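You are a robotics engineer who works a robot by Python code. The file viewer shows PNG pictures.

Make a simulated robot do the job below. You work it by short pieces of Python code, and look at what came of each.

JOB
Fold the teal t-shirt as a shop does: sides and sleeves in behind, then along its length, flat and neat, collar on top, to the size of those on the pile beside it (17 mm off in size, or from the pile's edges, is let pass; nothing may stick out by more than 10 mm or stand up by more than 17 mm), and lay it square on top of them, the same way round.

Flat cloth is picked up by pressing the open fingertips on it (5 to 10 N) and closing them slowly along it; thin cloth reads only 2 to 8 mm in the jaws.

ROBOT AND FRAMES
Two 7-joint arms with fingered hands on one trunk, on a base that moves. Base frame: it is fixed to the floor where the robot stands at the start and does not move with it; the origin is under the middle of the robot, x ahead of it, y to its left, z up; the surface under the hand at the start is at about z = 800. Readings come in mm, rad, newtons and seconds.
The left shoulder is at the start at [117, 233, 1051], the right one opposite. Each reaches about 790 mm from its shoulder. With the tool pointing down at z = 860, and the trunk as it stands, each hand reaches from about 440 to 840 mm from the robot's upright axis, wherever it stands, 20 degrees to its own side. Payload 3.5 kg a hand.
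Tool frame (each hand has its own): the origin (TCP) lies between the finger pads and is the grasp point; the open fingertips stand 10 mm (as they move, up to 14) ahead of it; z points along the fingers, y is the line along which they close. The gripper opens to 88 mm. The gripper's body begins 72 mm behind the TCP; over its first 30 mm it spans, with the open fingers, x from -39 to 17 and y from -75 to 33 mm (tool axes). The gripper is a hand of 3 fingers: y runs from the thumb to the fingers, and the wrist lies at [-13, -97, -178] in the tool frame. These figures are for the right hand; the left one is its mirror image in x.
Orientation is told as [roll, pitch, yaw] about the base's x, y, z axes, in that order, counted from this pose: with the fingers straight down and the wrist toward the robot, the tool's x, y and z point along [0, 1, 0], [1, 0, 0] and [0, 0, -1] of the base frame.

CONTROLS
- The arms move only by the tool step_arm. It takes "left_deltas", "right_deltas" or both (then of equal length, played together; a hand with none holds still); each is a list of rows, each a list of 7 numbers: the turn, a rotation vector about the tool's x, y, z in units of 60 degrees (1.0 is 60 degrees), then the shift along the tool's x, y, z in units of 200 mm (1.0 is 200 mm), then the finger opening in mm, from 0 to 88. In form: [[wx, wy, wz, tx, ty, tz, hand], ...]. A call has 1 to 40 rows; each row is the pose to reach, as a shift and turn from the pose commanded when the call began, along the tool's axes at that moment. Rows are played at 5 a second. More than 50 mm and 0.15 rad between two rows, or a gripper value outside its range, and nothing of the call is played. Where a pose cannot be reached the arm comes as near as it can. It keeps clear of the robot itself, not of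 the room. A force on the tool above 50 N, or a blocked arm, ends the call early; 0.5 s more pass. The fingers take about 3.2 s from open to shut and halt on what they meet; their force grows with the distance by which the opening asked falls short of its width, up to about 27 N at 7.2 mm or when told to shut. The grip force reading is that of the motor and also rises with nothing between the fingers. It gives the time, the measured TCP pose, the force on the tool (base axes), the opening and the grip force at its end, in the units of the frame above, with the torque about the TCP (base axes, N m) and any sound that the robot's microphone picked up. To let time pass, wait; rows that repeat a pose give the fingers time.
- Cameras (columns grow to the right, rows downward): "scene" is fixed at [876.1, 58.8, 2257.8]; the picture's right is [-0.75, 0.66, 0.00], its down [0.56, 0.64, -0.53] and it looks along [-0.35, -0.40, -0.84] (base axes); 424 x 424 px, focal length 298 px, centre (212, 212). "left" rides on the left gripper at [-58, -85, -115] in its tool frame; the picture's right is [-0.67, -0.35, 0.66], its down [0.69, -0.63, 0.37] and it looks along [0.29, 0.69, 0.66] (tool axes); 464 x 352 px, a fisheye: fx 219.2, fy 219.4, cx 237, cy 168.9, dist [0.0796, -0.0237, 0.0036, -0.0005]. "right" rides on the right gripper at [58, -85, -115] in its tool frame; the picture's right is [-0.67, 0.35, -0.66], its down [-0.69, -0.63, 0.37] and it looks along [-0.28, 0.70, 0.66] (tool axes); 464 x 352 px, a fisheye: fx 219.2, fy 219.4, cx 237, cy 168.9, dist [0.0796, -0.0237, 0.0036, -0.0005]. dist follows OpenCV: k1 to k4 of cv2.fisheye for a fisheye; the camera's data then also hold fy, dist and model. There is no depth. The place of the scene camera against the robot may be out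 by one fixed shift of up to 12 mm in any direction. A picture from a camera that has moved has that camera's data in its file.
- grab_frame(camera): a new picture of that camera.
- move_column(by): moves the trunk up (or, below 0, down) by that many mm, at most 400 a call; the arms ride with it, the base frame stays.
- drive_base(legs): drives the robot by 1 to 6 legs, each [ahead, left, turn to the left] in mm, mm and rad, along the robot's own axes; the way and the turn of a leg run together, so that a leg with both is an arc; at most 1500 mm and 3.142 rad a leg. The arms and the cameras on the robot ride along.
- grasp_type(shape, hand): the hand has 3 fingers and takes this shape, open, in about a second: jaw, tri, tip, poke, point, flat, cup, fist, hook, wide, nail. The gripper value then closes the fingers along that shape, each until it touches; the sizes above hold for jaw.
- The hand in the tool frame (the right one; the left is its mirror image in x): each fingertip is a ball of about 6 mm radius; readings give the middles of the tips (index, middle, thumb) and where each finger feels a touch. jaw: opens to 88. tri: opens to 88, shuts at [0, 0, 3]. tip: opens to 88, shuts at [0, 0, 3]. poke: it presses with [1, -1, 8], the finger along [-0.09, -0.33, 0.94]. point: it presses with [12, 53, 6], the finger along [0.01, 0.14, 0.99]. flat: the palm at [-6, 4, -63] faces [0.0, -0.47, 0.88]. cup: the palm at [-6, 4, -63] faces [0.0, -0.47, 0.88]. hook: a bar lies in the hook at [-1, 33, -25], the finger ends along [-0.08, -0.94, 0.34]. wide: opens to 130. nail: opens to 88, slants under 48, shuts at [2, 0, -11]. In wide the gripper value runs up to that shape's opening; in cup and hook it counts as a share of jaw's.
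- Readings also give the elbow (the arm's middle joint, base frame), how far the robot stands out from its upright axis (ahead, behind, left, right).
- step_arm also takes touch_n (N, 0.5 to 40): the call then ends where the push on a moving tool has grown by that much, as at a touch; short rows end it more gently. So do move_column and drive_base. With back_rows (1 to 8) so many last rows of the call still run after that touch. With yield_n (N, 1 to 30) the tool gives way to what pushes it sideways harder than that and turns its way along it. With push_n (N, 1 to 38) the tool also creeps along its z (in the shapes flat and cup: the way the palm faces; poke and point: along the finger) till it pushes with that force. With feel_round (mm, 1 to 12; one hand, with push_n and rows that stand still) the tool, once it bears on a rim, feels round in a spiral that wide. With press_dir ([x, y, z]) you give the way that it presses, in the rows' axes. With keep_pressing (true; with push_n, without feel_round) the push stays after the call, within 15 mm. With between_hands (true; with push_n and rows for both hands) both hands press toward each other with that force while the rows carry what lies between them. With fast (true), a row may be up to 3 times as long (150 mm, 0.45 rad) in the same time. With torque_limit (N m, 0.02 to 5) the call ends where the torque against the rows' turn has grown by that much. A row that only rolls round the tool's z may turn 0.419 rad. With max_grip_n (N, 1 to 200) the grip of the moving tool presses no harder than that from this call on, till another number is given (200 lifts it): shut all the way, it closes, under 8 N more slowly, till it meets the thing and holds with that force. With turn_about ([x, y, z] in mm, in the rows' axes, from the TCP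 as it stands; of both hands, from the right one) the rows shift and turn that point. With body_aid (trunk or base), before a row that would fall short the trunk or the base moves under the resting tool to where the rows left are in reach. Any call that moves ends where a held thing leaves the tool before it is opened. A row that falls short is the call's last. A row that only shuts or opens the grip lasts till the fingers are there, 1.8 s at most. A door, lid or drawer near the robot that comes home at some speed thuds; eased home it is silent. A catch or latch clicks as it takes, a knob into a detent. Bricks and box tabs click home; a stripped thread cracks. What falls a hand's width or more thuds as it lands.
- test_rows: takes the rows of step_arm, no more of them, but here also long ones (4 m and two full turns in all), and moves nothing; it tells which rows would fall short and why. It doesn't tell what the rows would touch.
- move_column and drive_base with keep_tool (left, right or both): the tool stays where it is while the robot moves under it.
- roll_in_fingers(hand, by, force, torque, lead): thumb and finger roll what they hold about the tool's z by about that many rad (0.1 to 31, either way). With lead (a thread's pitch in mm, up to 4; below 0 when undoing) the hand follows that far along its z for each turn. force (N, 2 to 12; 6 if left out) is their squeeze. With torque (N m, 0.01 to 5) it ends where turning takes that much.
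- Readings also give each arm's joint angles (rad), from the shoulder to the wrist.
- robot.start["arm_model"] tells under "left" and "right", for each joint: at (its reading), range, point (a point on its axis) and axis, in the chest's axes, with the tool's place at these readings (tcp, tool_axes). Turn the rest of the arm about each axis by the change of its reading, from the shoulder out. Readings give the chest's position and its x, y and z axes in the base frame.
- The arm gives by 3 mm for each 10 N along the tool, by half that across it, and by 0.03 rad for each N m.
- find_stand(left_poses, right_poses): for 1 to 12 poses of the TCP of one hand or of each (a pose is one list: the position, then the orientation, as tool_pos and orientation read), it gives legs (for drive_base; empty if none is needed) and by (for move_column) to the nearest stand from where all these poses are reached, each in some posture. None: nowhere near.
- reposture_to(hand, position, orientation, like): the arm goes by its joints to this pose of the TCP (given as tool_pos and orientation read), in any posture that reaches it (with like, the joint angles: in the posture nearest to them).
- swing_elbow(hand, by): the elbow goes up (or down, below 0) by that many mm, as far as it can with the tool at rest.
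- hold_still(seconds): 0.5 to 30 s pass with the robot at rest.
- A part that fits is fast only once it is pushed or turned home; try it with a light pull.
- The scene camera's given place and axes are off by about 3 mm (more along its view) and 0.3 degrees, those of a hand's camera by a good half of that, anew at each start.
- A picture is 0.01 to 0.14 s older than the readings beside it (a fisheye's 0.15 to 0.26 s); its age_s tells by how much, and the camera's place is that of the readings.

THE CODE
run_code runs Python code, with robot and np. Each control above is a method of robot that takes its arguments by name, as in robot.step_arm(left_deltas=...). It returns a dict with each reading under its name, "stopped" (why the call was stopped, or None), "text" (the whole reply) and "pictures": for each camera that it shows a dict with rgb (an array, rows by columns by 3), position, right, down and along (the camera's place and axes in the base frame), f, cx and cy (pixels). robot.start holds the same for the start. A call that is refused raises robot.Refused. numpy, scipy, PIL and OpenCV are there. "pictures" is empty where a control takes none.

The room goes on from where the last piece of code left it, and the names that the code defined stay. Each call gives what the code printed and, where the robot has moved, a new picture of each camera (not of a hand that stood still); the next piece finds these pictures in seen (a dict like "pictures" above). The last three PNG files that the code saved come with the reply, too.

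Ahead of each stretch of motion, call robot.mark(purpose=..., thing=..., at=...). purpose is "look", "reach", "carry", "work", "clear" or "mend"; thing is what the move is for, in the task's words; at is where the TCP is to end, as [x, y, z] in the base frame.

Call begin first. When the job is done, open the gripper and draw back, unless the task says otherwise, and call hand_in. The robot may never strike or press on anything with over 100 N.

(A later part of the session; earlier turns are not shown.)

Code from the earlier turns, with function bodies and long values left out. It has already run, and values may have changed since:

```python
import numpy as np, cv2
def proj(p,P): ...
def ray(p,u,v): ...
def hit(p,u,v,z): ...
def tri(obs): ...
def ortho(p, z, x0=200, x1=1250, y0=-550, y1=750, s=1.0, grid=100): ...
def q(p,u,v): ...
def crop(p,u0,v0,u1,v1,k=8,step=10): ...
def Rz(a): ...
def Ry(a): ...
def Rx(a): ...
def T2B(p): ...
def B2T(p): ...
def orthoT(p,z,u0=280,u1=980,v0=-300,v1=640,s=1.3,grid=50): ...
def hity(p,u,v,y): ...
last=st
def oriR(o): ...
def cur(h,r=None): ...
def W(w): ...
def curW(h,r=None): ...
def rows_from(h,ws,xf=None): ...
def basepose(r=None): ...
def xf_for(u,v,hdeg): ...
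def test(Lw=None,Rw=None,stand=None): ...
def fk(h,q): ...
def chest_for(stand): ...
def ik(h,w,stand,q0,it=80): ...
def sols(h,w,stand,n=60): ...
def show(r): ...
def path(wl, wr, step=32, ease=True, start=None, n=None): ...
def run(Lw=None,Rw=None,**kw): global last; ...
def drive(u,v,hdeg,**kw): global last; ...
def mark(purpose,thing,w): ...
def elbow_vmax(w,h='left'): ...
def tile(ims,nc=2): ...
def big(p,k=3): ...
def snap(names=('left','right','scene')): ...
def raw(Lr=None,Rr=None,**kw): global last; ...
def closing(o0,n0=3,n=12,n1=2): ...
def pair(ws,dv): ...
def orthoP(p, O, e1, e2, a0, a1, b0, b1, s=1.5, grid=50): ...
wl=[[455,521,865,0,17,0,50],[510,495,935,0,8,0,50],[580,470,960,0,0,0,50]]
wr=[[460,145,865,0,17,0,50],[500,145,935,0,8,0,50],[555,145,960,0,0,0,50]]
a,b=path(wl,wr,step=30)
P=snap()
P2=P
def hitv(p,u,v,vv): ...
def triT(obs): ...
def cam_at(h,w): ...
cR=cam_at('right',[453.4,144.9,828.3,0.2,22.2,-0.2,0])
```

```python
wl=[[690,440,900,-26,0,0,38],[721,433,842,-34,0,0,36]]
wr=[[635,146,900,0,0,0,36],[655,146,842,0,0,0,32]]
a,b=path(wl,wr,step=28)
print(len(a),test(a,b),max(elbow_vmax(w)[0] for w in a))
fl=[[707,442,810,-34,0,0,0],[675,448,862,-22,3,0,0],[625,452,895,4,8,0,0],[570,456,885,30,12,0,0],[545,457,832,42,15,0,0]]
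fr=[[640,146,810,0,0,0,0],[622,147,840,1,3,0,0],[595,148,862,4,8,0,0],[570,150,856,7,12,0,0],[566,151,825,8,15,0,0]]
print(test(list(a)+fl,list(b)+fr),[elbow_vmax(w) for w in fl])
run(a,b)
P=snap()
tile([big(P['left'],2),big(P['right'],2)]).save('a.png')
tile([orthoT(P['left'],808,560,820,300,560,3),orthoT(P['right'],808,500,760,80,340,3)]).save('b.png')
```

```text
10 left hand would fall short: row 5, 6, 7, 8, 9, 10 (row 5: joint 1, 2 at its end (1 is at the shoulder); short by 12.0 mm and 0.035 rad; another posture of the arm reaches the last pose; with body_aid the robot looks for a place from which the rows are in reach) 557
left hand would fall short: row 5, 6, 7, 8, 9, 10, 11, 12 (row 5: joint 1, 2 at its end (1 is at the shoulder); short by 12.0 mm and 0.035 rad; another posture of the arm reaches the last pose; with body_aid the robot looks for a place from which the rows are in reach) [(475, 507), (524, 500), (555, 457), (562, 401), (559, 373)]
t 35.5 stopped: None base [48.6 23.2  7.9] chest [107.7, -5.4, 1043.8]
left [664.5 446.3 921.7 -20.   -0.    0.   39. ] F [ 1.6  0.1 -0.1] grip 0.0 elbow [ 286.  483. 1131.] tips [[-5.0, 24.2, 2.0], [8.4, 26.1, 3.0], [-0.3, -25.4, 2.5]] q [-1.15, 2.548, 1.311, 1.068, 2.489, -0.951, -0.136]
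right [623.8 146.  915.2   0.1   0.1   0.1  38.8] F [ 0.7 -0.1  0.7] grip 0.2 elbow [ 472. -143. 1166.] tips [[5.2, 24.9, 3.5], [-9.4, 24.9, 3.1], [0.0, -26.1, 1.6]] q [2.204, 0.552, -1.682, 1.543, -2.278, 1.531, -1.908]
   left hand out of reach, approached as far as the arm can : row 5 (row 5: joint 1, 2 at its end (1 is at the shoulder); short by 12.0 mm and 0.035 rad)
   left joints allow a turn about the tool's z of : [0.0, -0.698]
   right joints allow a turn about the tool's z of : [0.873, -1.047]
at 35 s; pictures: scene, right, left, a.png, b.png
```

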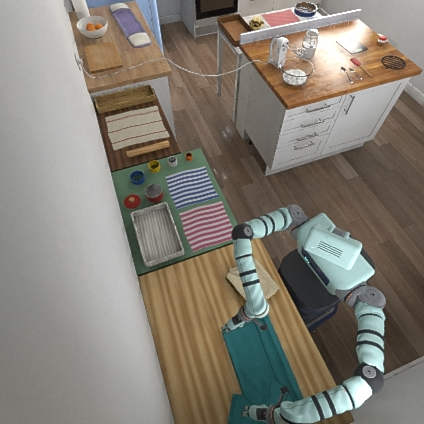

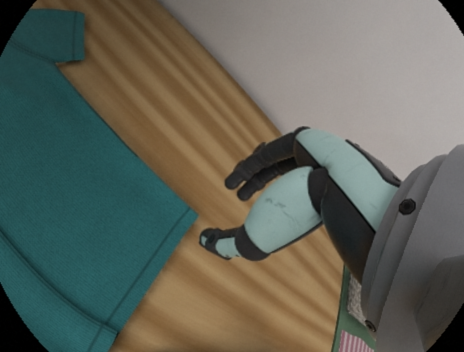

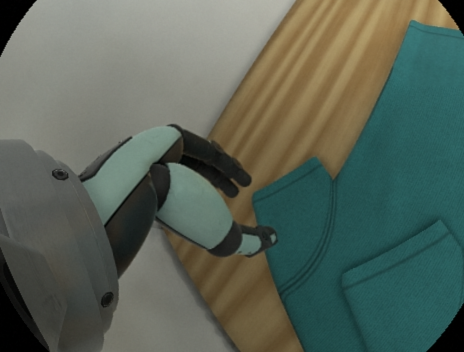

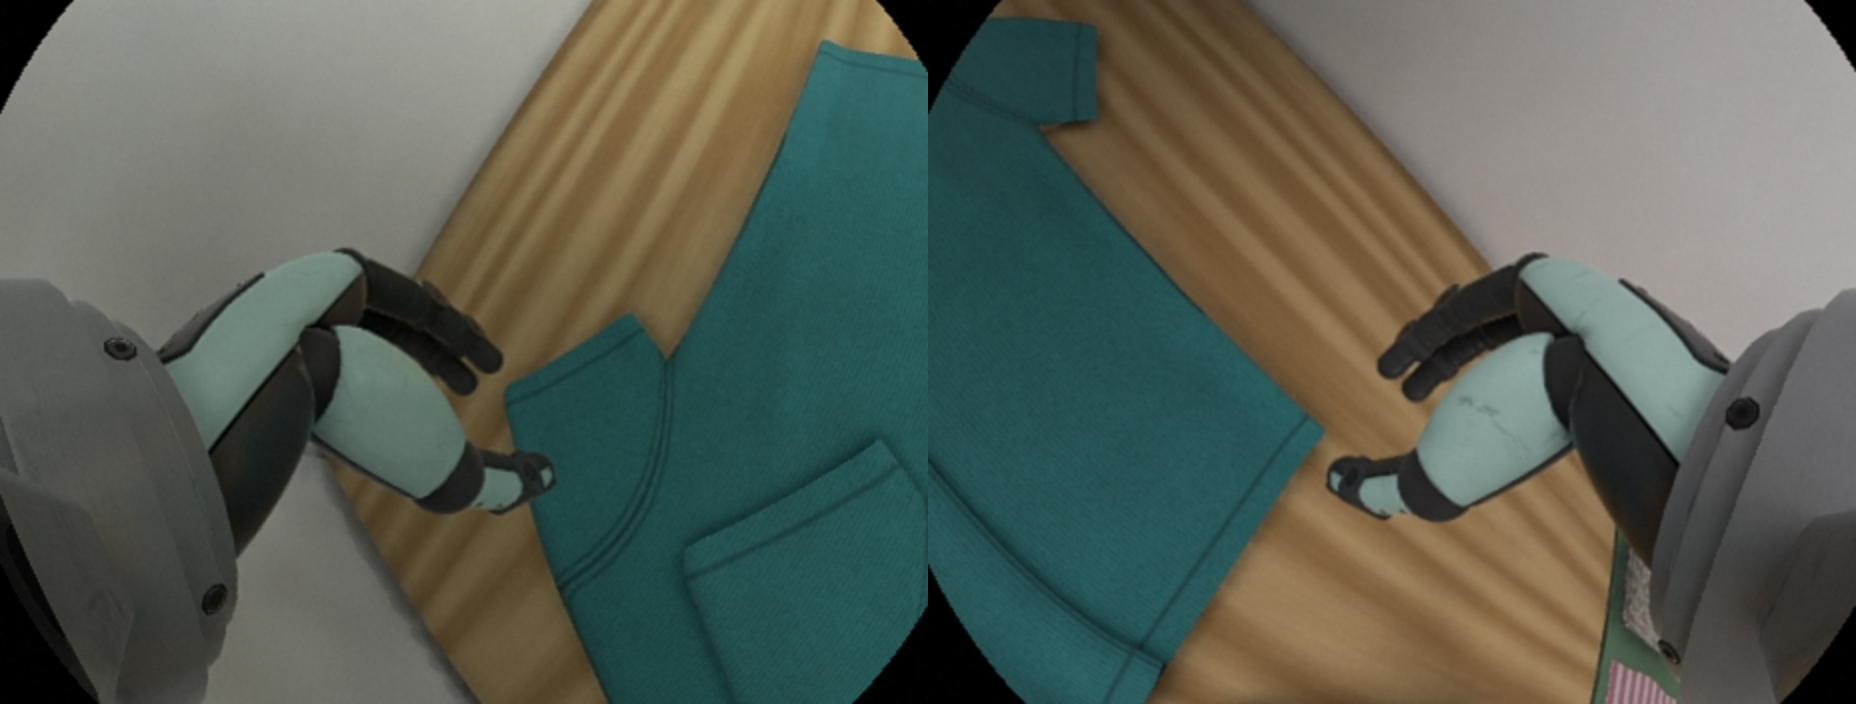

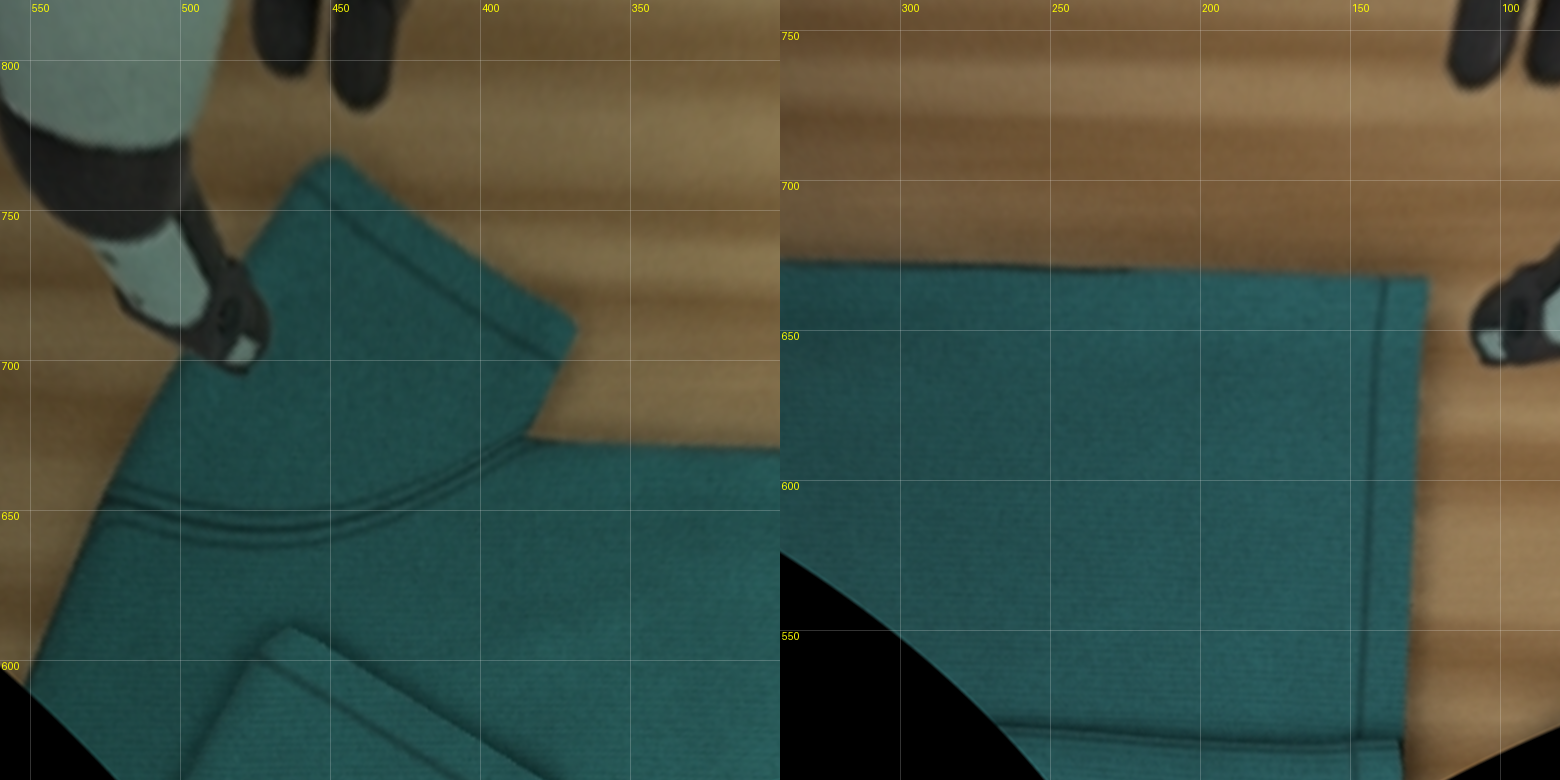

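```python
P3=P
def dense(ws,s,step=25):
    A=np.vstack([s,ws]);d=np.maximum(np.linalg.norm(np.diff(A[:,:3],axis=0),axis=1),np.abs(np.diff(A[:,3:6],axis=0)).max(1)*4);c=np.r_[0,np.cumsum(d)]
    return A,c
pl=[[721,433,850,-34,0,0,36],[721,433,808,-34,0,0,36]];pr=[[655,146,850,0,0,0,32],[655,146,808,0,0,0,32]]
for s in [(49,23,0),(49,23,-5),(55,30,-5),(55,35,-8),(60,40,-10),(60,50,-12)]:
    print(s,test(pl+fl,pr+fr,s))
```

```text
(49, 23, 0) left hand would fall short: row 1, 2, 3, 4 (row 1: joint 1, 2 at its end (1 is at the shoulder); short by 82.0 mm and 0.087 rad; another posture of the arm reaches the last pose; with body_aid the robot looks for a place from which the rows are in reach)
(49, 23, -5) left hand would fall short: row 1, 2, 3, 4 (row 1: joint 1, 5 at its end (1 is at the shoulder); short by 59.0 mm and 0.0 rad; another posture of the arm reaches the last pose; with body_aid the robot looks for a place from which the rows are in reach)
(55, 30, -5) left hand would fall short: row 1, 2, 3 (row 1: joint 1, 5 at its end (1 is at the shoulder); short by 46.0 mm and 0.0 rad; another posture of the arm reaches the last pose; with body_aid the robot looks for a place from which the rows are in reach)
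(55, 35, -8) left hand would fall short: row 1, 2, 3 (row 1: joint 1, 5 at its end (1 is at the shoulder); short by 34.0 mm and 0.0 rad; another posture of the arm reaches the last pose; with body_aid the robot looks for a place from which the rows are in reach)
(60, 40, -10) left hand would fall short: row 1, 2, 3 (row 1: joint 1, 5 at its end (1 is at the shoulder); short by 11.0 mm and 0.0 rad; another posture of the arm reaches the last pose; with body_aid the robot looks for a place from which the rows are in reach)
(60, 50, -12) left hand would fall short: row 2, 3 (row 2: joint 1, 5 at its end (1 is at the shoulder); short by 32.0 mm and 0.0 rad; another posture of the arm reaches the last pose; with body_aid the robot looks for a place from which the rows are in reach)
at 35 s; pictures: scene
```

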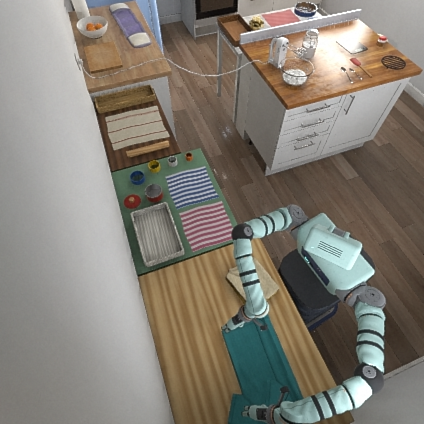

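```python
np.set_printoptions(precision=2)
stand=(48.6,23.2,7.9)
c_,A_=chest_for(stand)
def fkT(h,q,stand=stand):
    c,A=chest_for(stand);t,Rt,pts,_=fk(h,q);return B2T(A@t+c),B2T(A@pts[3]+c),B2T(A@pts[5]+c)
qn=np.array(last['left_joint angles']);print(fkT('left',qn))
qA=np.array([1.255,1.028,-0.593,1.019,1.553,-1.279,0.356])
qT,e,el=ik('left',[721,433,900,-34,0,0,36],stand,qA);print(qT,e,el)
def sweep(q0,q1):
    o=[fkT('left',q0+(q1-q0)*t) for t in np.linspace(0,1,21)]
    tc=np.array([x[0] for x in o]);d=tc[-1]-tc[0];n=d/max(np.linalg.norm(d),1e-6)
    s=np.clip((tc-tc[0])@n,0,np.linalg.norm(d));dev=np.linalg.norm(tc-tc[0]-s[:,None]*n,axis=1).max()
    return 'vmax tcp %.0f elbow %.0f wrist %.0f  zmin %.0f dev %.0f'%(tc[:,1].max(),max(x[1][1] for x in o),max(x[2][1] for x in o),tc[:,2].min(),dev)
print('direct',sweep(qn,qT))
q=qn
for w in [[620,440,940,-20,0,0,36],[580,430,950,-20,0,0,36],[540,420,950,-20,0,0,36],[500,410,950,-20,0,0,36],[460,400,950,-20,0,0,36],[430,390,950,-20,0,0,36]]:
    q,e,el=ik('left',w,stand,q);print(w[:3],q,el,sweep(q,qT))
# row paths
for name,ws in {'back low':[[560,450,900,-10,10,0,36],[480,470,880,0,22,0,36],[560,450,870,-10,22,0,36],[660,440,870,-25,12,0,36],[721,433,850,-34,0,0,36]],
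 'back low2':[[560,450,900,-10,20,0,36],[520,450,880,-10,30,0,36],[660,440,870,-25,25,0,36],[721,433,850,-34,0,0,36]],
 'back low3':[[600,450,900,-10,25,0,36],[560,450,880,-10,35,0,36],[680,440,870,-25,25,0,36],[721,433,850,-34,0,0,36]]}.items():
    a,_=path(ws,None,step=32);print(name,len(a),test(a)[:150],max(elbow_vmax(w)[0] for w in a))
```

```text
(array([661.19, 447.1 , 925.09]), array([ 288.1 ,  485.68, 1130.14]), array([ 573.96,  492.11, 1102.59]))
[ 1.48  0.87 -0.55  0.76  1.9  -1.57 -0.19] 9.549032565893108e-05 [ 370.53  453.88 1016.47]
direct vmax tcp 813 elbow 580 wrist 787  zmin 844 dev 443
[620, 440, 940] [-1.04  2.39  1.25  1.34  2.38 -0.92  0.  ] [ 248.63  509.46 1149.03] vmax tcp 775 elbow 580 wrist 764  zmin 848 dev 376
[580, 430, 950] [-0.94  2.26  1.21  1.56  2.28 -0.91  0.14] [ 212.22  526.84 1157.18] vmax tcp 738 elbow 581 wrist 740  zmin 853 dev 325
[540, 420, 950] [-0.87  2.14  1.18  1.76  2.17 -0.92  0.27] [ 177.75  541.48 1155.38] vmax tcp 704 elbow 581 wrist 716  zmin 856 dev 287
[500, 410, 950] [-0.82  2.02  1.18  1.94  2.09 -0.97  0.39] [ 144.06  553.3  1147.31] vmax tcp 670 elbow 580 wrist 693  zmin 858 dev 258
[460, 400, 950] [-0.78  1.89  1.19  2.11  2.03 -1.03  0.49] [ 110.99  561.97 1134.47] vmax tcp 637 elbow 580 wrist 672  zmin 860 dev 229
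[430, 390, 950] [-0.76  1.8   1.22  2.23  2.01 -1.09  0.57] [  87.62  565.9  1123.38] vmax tcp 614 elbow 579 wrist 657  zmin 861 dev 208
back low 18 every row is in reach 574
back low2 18 left hand would fall short: row 13, 14, 15, 16, 17, 18 (row 13: joint 1, 2 at its end (1 is at the shoulder); short by 3.0 mm and 0.017 rad; another p 573
back low3 18 left hand would fall short: row 13, 14, 15, 16, 17, 18 (row 13: joint 1, 2 at its end (1 is at the shoulder); short by 13.0 mm and 0.07 rad; another p 574
at 35 s; pictures: scene
```

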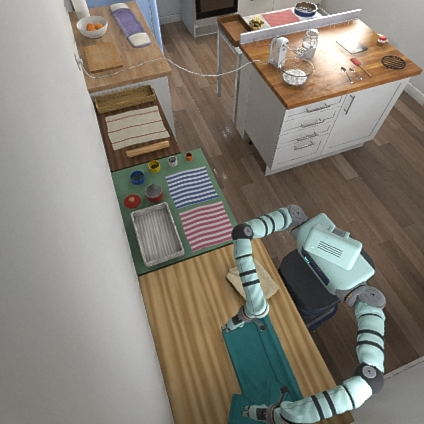

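```python
np.set_printoptions(precision=1)
def go(a,b,purpose=None,thing=None,**kw):
    t=test(a,b)
    ev=max(elbow_vmax(w)[0] for w in a) if a is not None else 0
    print('rows',len(a if a is not None else b),t,'elbow v max',ev)
    if not t.startswith('every row') or ev>580: print('NOT RUN'); return None
    if purpose: mark(purpose,thing,(a if a is not None else b)[-1])
    return run(a,b,**kw)
ws=[[560,450,900,-10,10,0,36],[480,470,880,0,22,0,36],[560,450,870,-10,22,0,36],[660,440,870,-25,12,0,36],[721,433,842,-34,0,0,36]]
a,_=path(ws,None,step=32)
_,b=path(None,[[655,146,842,0,0,0,32]],n=len(a))
t=test(list(a)+fl,list(b)+fr);print(t)
if t.startswith('every'):
    go(a,b,'mend','left arm posture, on the way to the far sleeve of the teal t-shirt')
    P=snap()
    tile([big(P['left'],2),big(P['right'],2)]).save('a.png')
    tile([orthoT(P['left'],808,560,820,300,560,3),orthoT(P['right'],808,500,760,80,340,3)]).save('b.png')
```

```text
left hand would fall short: row 15, 16, 17, 18, 19, 20, 21, 22, 23 (row 15: joint 1, 2 at its end (1 is at the shoulder); short by 20.0 mm and 0.07 rad; another posture of the arm reaches the last pose; with body_aid the robot looks for a place from which the rows are in reach)
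at 35 s; pictures: scene
```

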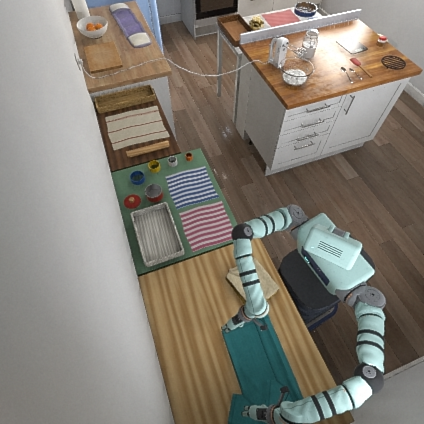

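```python
a,_=path([[560,450,900,-10,10,0,36],[480,470,875,0,22,0,36]],None,step=36)
go(a,None,'mend','left arm posture')
ws=[[560,450,870,-10,22,0,36],[660,440,870,-25,12,0,36],[721,433,842,-34,0,0,36]]
a,_=path(ws,None,step=32);print(test(list(a)+fl))
```

```text
rows 9 every row is in reach elbow v max 573
t 37.7 stopped: None base [48.6 23.2  7.9] chest [107.8, -5.1, 1041.8]
left [480.  469.5 874.    0.   22.    0.4  37. ] F [ 1.2 -0.5 -0.1] grip 0.0 elbow [  60.  567. 1090.] tips [[-4.9, 24.1, 2.0], [7.9, 23.7, 2.9], [-0.4, -25.3, 2.0]] q [-0.703, 1.696, 0.726, 2.234, 0.757, -0.541, 1.272]
right [624.4 145.8 915.3   0.1   0.1   0.1  38.8] F [0.3 0.2 0.7] grip 0.0 elbow [ 472. -144. 1165.] tips [[5.2, 24.9, 3.5], [-9.4, 24.9, 3.1], [0.0, -26.1, 1.6]] q [2.211, 0.555, -1.684, 1.543, -2.271, 1.527, -1.911]
   left joints allow a turn about the tool's z of : [0.175, -1.222]
left hand would fall short: row 9, 10, 11, 12, 13, 14, 15, 16, 17 (row 9: joint 1, 2 at its end (1 is at the shoulder); short by 23.0 mm and 0.087 rad; another posture of the arm reaches the last pose; with body_aid the robot looks for a place from which the rows are in reach)
at 38 s; pictures: scene, left
```

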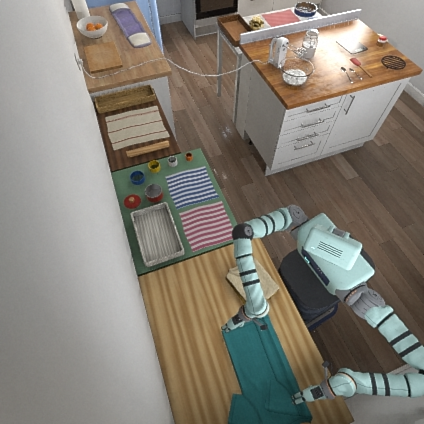

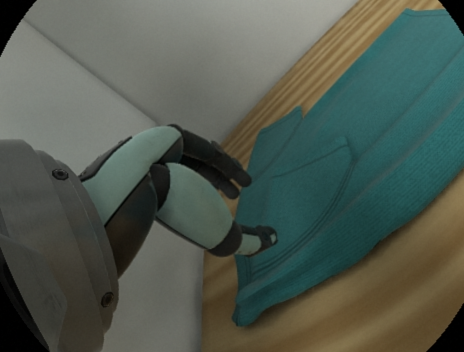

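```python
last=robot.swing_elbow(hand='left',by=-120);show(last)
ws=[[570,452,875,-10,18,0,36],[670,440,870,-26,8,0,36],[721,433,842,-34,0,0,36]]
a,_=path(ws,None,step=32)
_,b=path(None,[[655,146,842,0,0,0,32]],n=len(a))
t=test(list(a)+fl,list(b)+fr);print(t)
if t.startswith('every'):
    go(a,b,'reach','teal t-shirt, far sleeve and far hem corner')
    P=snap()
    tile([big(P['left'],2),big(P['right'],2)]).save('a.png')
    tile([orthoT(P['left'],808,560,820,300,560,3),orthoT(P['right'],808,500,760,80,340,3)]).save('b.png')
```

```text
t 38.9 stopped: None base [48.6 23.2  7.9] chest [107.9, -5.2, 1041.5]
left [479.8 469.8 873.9   0.   22.2   0.2  37. ] F [ 0.5  1.5 -0.4] grip 0.0 elbow [ 47. 566. 977.] tips [[-4.9, 24.1, 2.0], [7.9, 23.7, 2.9], [-0.4, -25.3, 2.0]] q [-0.162, 1.347, 0.435, 2.265, 1.129, -0.883, 0.843]
right [624.3 146.1 914.2   0.1   0.1   0.1  38.8] F [ 0.7 -0.4  0.2] grip 0.0 elbow [ 472. -143. 1165.] tips [[5.2, 24.9, 3.5], [-9.4, 24.9, 3.1], [0.0, -26.1, 1.6]] q [2.211, 0.553, -1.684, 1.543, -2.272, 1.527, -1.909]
every row is in reach
rows 11 every row is in reach elbow v max 574
t 42.1 stopped: None base [48.6 23.2  7.9] chest [109.2, -5.9, 1042.0]
left [720.9 433.2 841.7 -34.    0.2  -0.2  37. ] F [0.9 0.7 0.1] grip 0.0 elbow [360. 459. 988.] tips [[-4.9, 24.1, 2.0], [7.9, 23.7, 2.9], [-0.4, -25.3, 2.0]] q [1.379, 0.876, -0.579, 0.813, 1.887, -1.445, -0.26]
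right [654.4 145.7 841.8  -0.3  -0.4   0.1  33.2] F [0.8 0.2 0.9] grip 0.0 elbow [ 484. -132. 1116.] tips [[4.3, 21.8, 3.6], [-8.7, 22.2, 3.0], [-0.3, -22.8, 1.9]] q [2.068, 0.48, -1.735, 1.419, -2.34, 1.412, -1.866]
   left joints allow a turn about the tool's z of : [0.175, -2.094]
   right joints allow a turn about the tool's z of : [0.873, -0.873]
at 42 s; pictures: scene, right, left, a.png, b.png
```

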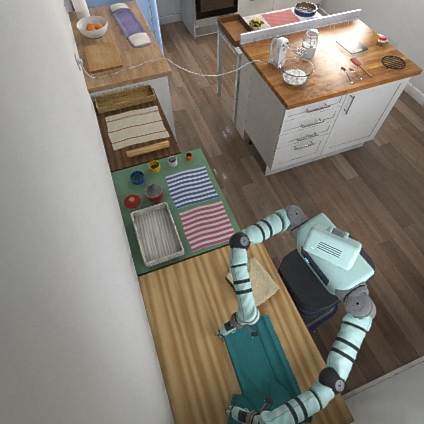

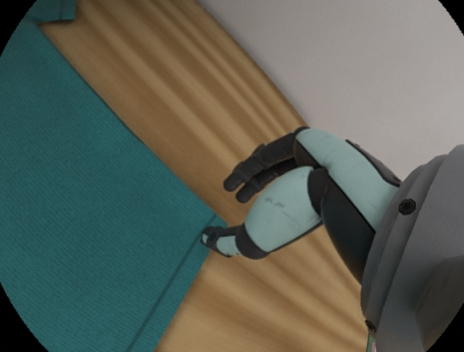

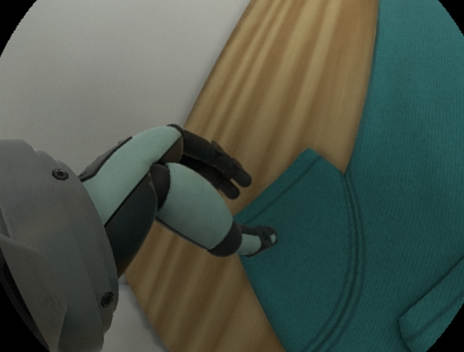

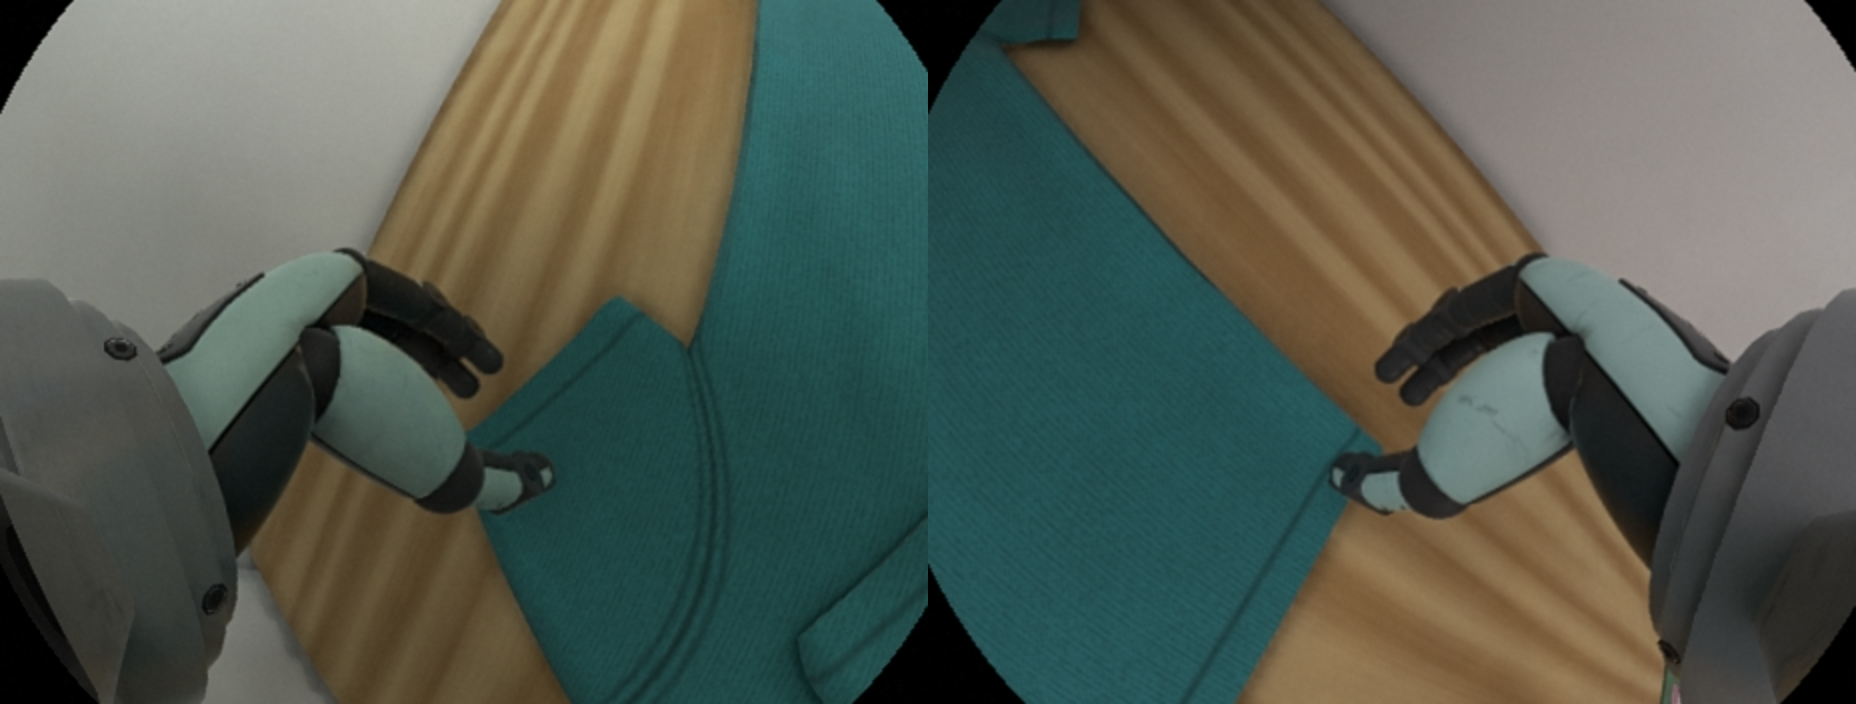

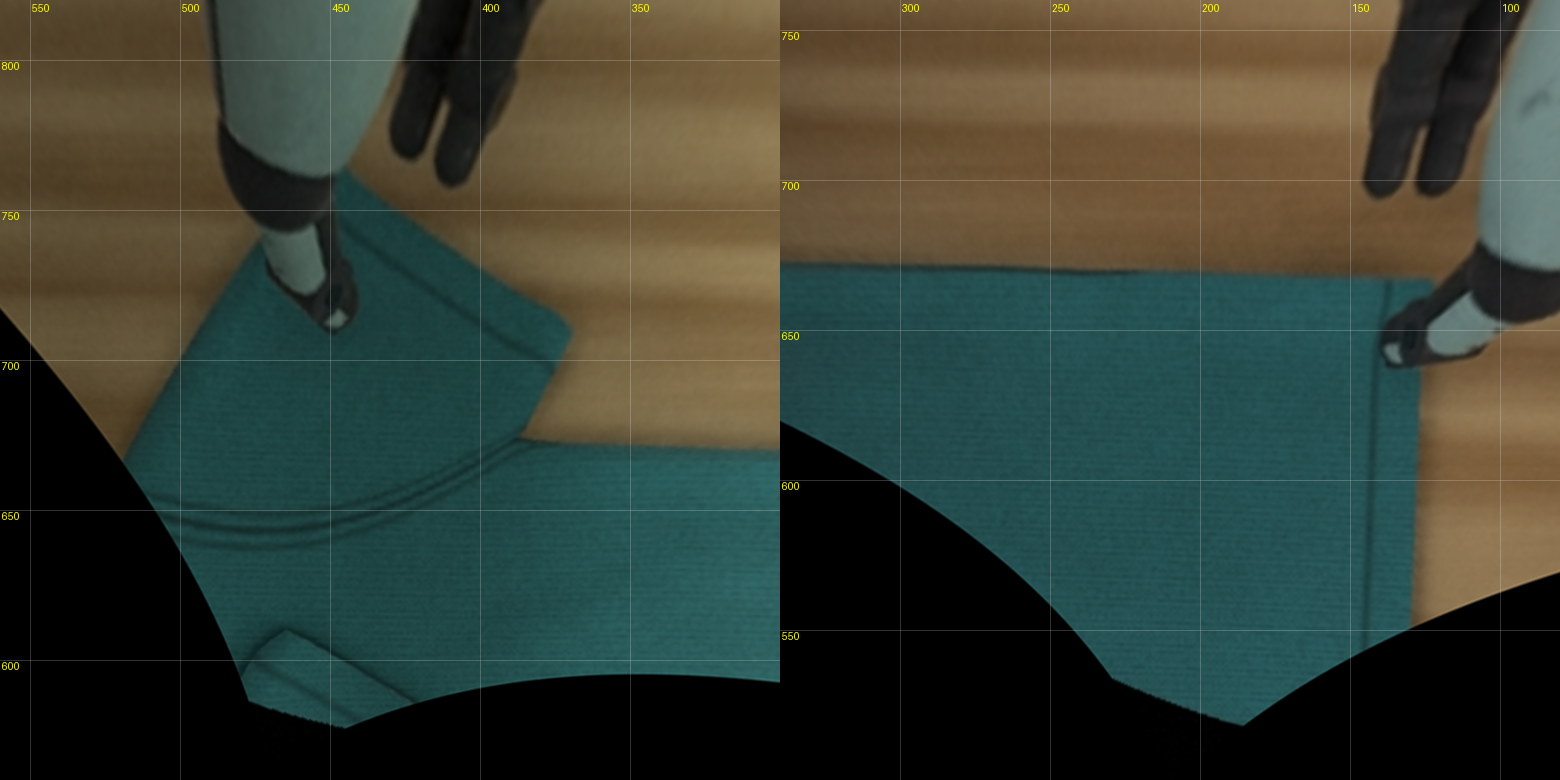

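```python
a,b=path([[717.7,435.2,815,-34,0,0,37]],[[655,144,815,0,0,0,33]],n=3)
run(a,b)
def pinch_rows(o0,dy,n0=5,n=10,n1=3):
    r=[[0,0,0,0,0,0,o0]]*n0
    r+=[[0,0,0,0,dy*t/200,0,o0*(1-t)] for t in np.linspace(0,1,n+1)[1:]]
    return r+[r[-1]]*n1
raw(pinch_rows(37,-17),pinch_rows(33,-15),push_n=7)
P=snap()
tile([big(P['left'],2),big(P['right'],2)]).save('a.png')
tile([orthoT(P['left'],808,560,820,300,560,3),orthoT(P['right'],808,500,760,80,340,3)]).save('b.png')
tile([crop(P['left'],180,130,320,270,6),crop(P['right'],160,130,300,270,6)]).save('c.png')
```

```text
t 43.2 stopped: None base [48.6 23.2  7.9] chest [109.2, -5.8, 1042.0]
left [717.5 435.2 815.3 -34.   -0.3   0.1  37. ] F [1.6 0.4 0.2] grip 0.1 elbow [356. 459. 975.] tips [[-4.9, 24.1, 2.0], [7.9, 23.7, 2.9], [-0.4, -25.3, 2.0]] q [1.333, 0.862, -0.578, 0.819, 1.861, -1.401, -0.293]
right [655.5 144.7 815.3   0.2  -0.   -0.2  33.2] F [ 1.6 -0.9  1.1] grip 0.1 elbow [ 487. -129. 1101.] tips [[4.3, 21.8, 3.6], [-8.7, 22.2, 3.0], [-0.3, -22.8, 1.9]] q [2.026, 0.457, -1.758, 1.408, -2.381, 1.377, -1.826]
   left joints allow a turn about the tool's z of : [0.175, -2.094]
   right joints allow a turn about the tool's z of : [1.047, -0.873]
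t 47.3 stopped: None base [48.6 23.2  7.9] chest [106.8, -6.3, 1042.2]
left [703.2 443.  810.7 -34.   -0.    0.1   3.5] F [ 1.6 -1.6  7.5] grip 26.9 elbow [342. 471. 968.] tips [[-4.7, 8.3, 3.3], [9.9, 6.3, 1.7], [-0.8, -4.7, 0.7]] q [1.274, 0.902, -0.559, 0.89, 1.873, -1.393, -0.286]
right [640.2 143.7 809.8   0.1   0.2  -0.1   3.5] F [ 1.8 -0.4  7.8] grip 27.0 elbow [ 487. -129. 1101.] tips [[5.3, 4.7, 2.2], [-7.7, 8.0, 2.6], [-2.3, -2.2, 0.1]] q [2.026, 0.457, -1.77, 1.463, -2.407, 1.395, -1.772]
   left_mean force : [1.7, -1.98, 7.41]
   right_mean force : [1.56, -1.02, 8.1]
   left joints allow a turn about the tool's z of : [0.175, -2.269]
   right joints allow a turn about the tool's z of : [1.047, -1.047]
at 47 s; pictures: scene, right, left, a.png, b.png, c.png
```

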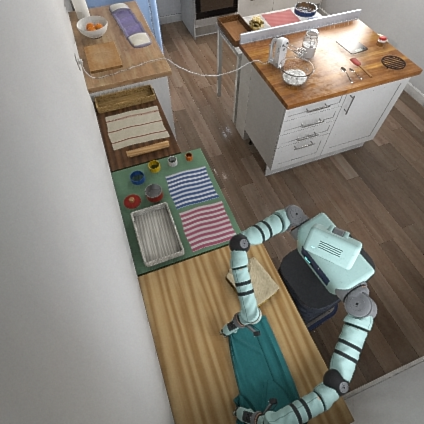

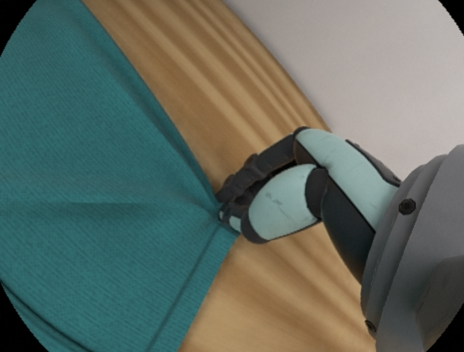

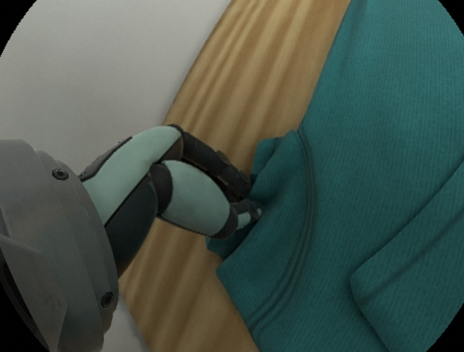

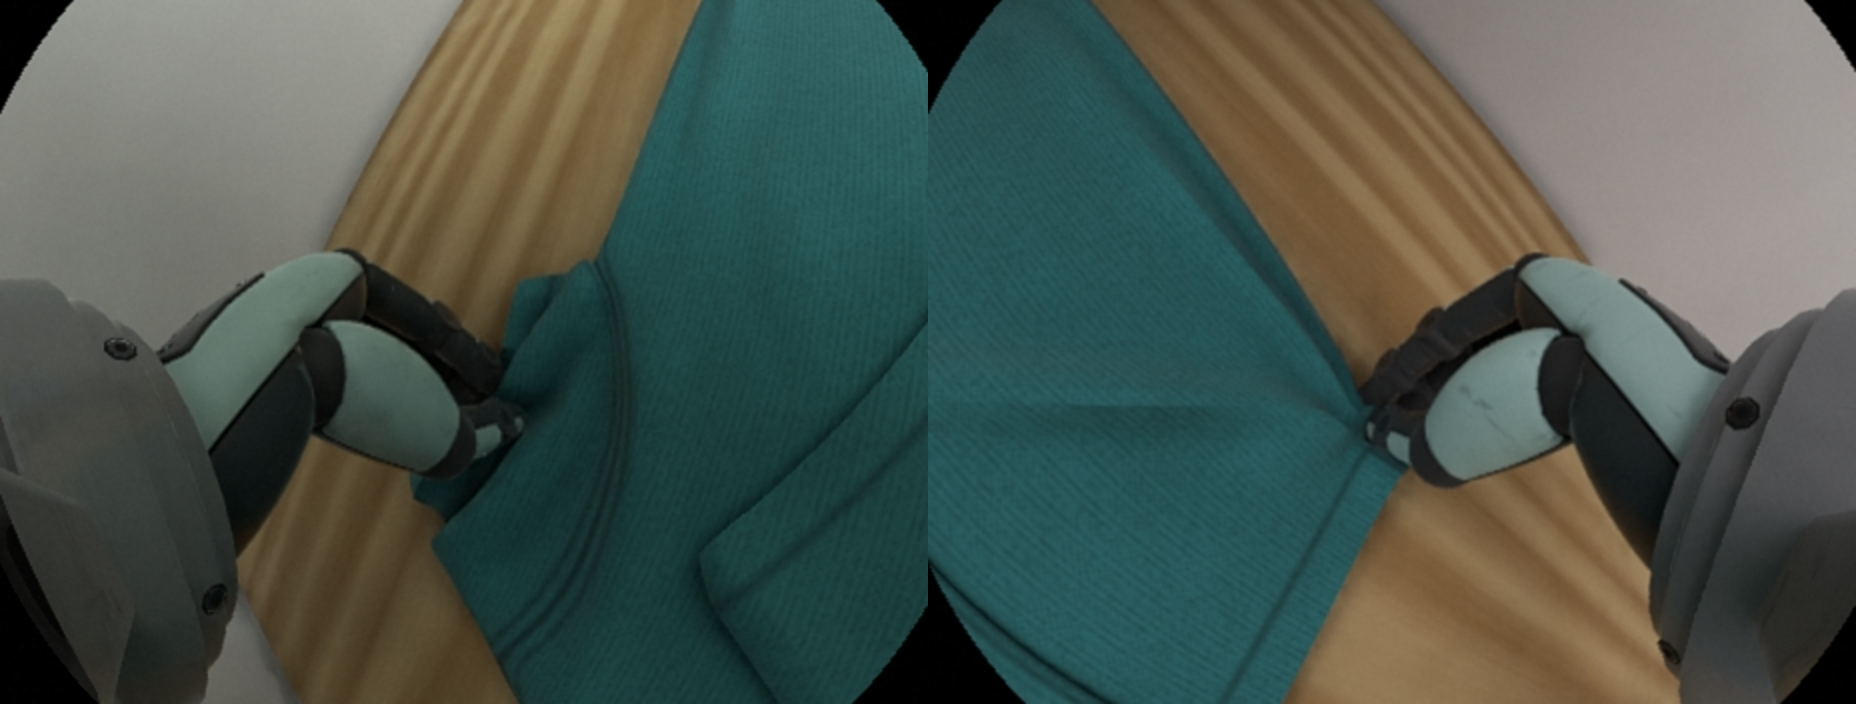

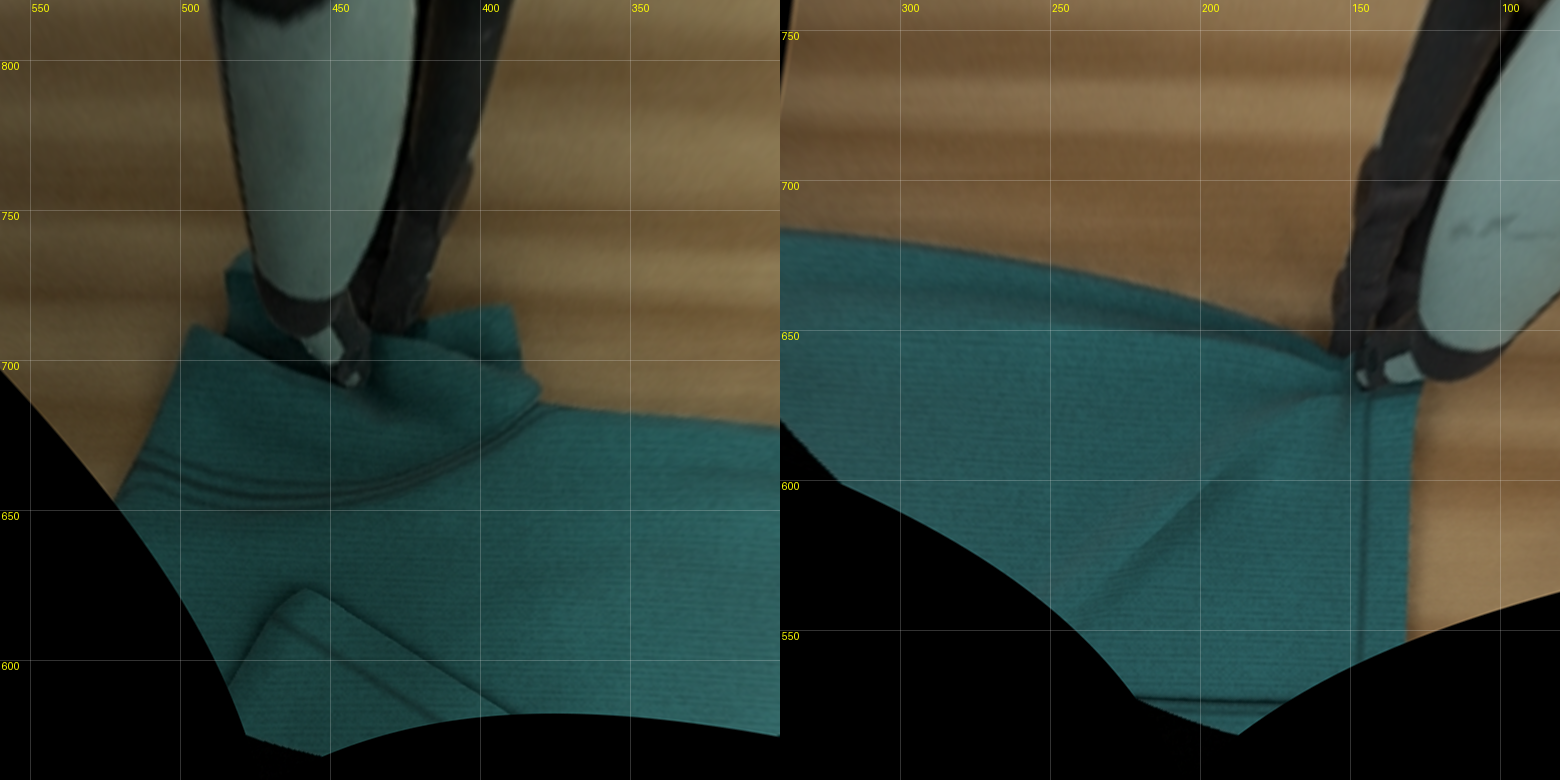

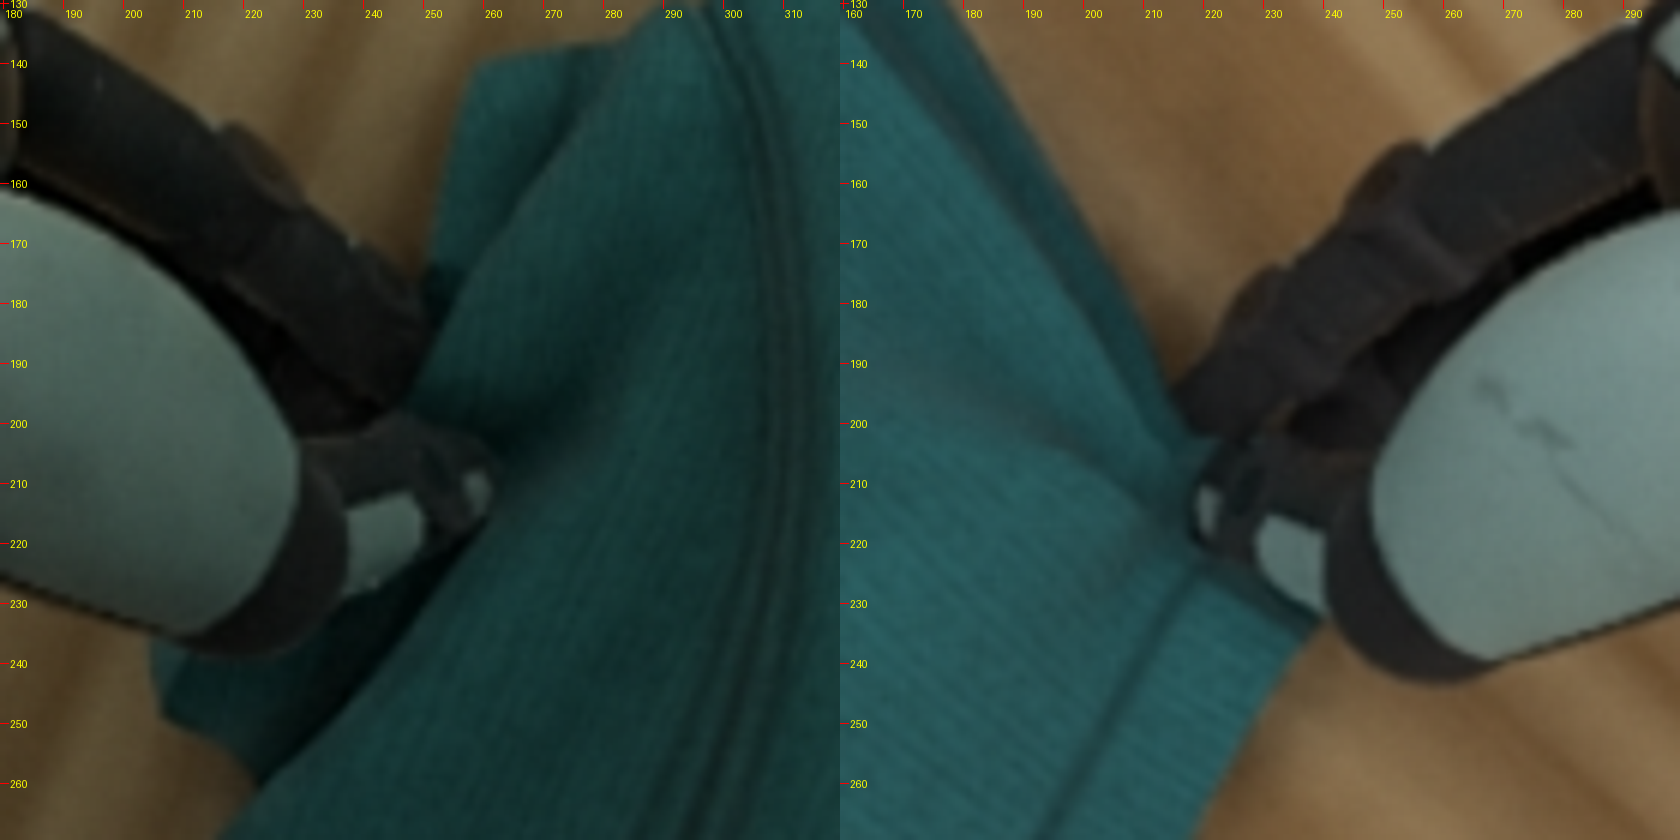

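```python
tile([orthoT(P2['scene'],810,400,800,90,600,1.8,25),orthoT(P['scene'],810,400,800,90,600,1.8,25)]).save('a.png')
```

```text
at 47 s; pictures: a.png
```

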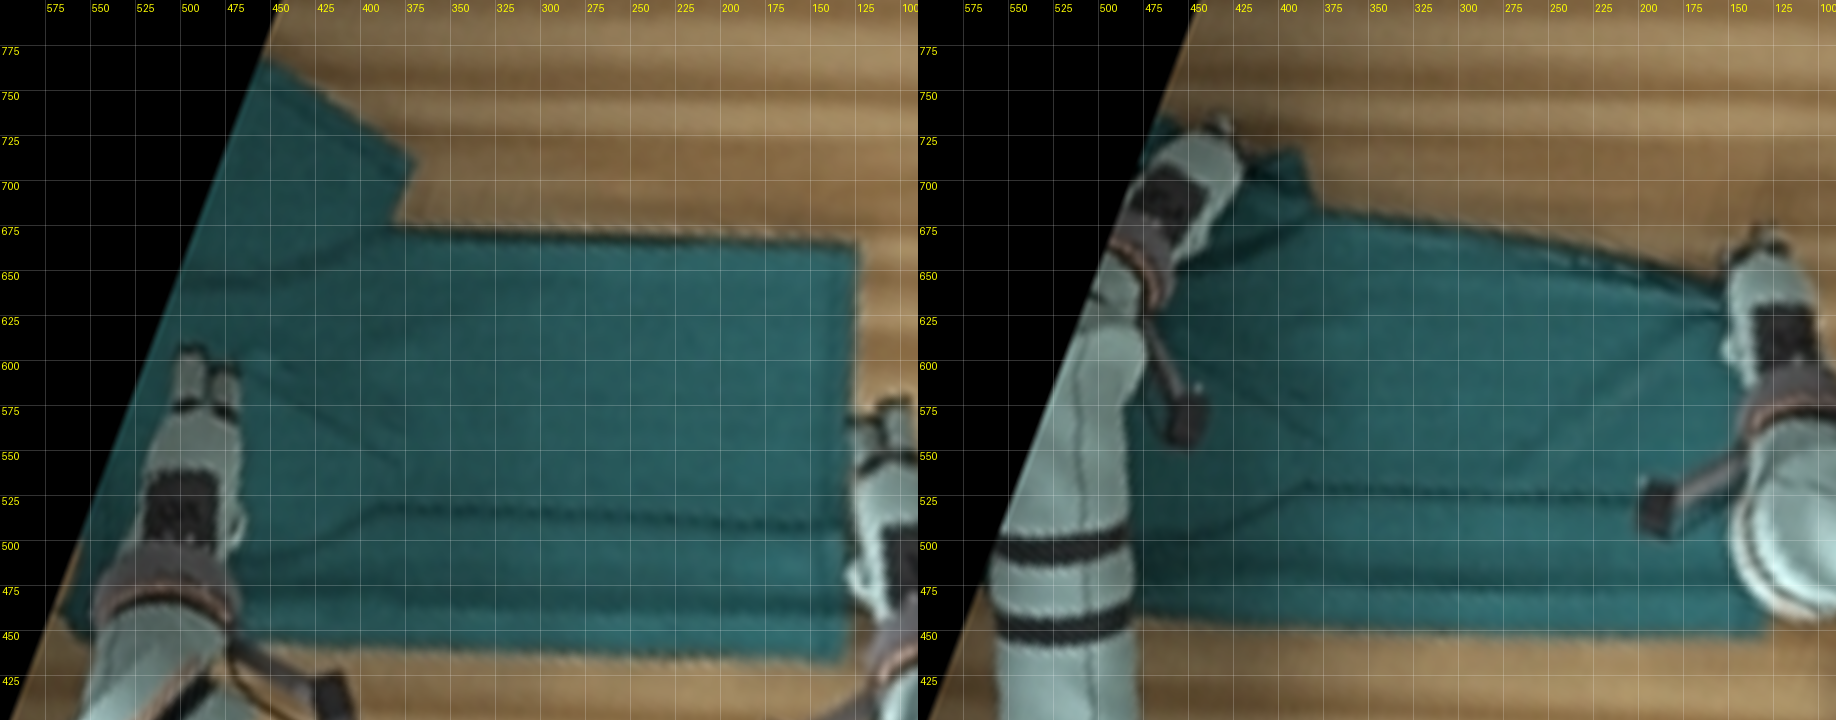

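```python
fl=[[699,445,835,-31,1,0,0],[680,448,868,-20,3,0,0],[635,452,898,4,8,0,0],[583,455,888,30,12,0,0],[560,455,850,40,15,0,0]]
fr=[[638,144,825,0,1,0,0],[628,145,844,1,3,0,0],[604,146,864,4,8,0,0],[586,148,858,6,12,0,0],[582,149,838,7,15,0,0]]
a,b=path(fl,fr,step=20)
go(a,b,'work','teal t-shirt: fold the far side and sleeve in')
P=snap()
tile([big(P['left'],2),big(P['right'],2)]).save('a.png')
orthoT(P['scene'],815,400,800,90,600,2.4,25).save('b.png')
```

```text
rows 17 every row is in reach elbow v max 558
t 51.9 stopped: None base [48.6 23.2  7.9] chest [107.5, -5.3, 1043.6]
left [560.4 456.5 846.8  39.6  14.6   0.5   3.2] F [ 1.1 -1.8  1. ] grip 26.4 elbow [ 221.  557. 1000.] tips [[-4.7, 8.3, 3.3], [8.4, 6.5, 3.1], [0.0, -5.0, 0.7]] q [0.944, 1.37, -0.691, 2.114, 1.108, -1.824, 2.08]
right [581.7 149.5 835.3   6.9  14.8   0.2   0. ] F [ 1.1  1.1 -0.2] grip 26.8 elbow [ 465. -108. 1161.] tips [[6.2, 3.7, 3.4], [-6.9, 6.5, 3.1], [-0.5, -1.6, 1.0]] q [2.243, 0.428, -1.958, 1.838, -2.669, 1.463, -1.363]
   left joints allow a turn about the tool's z of : [5.411, -0.524]
   right joints allow a turn about the tool's z of : [5.236, -2.443]
at 52 s; pictures: scene, right, left, a.png, b.png
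```

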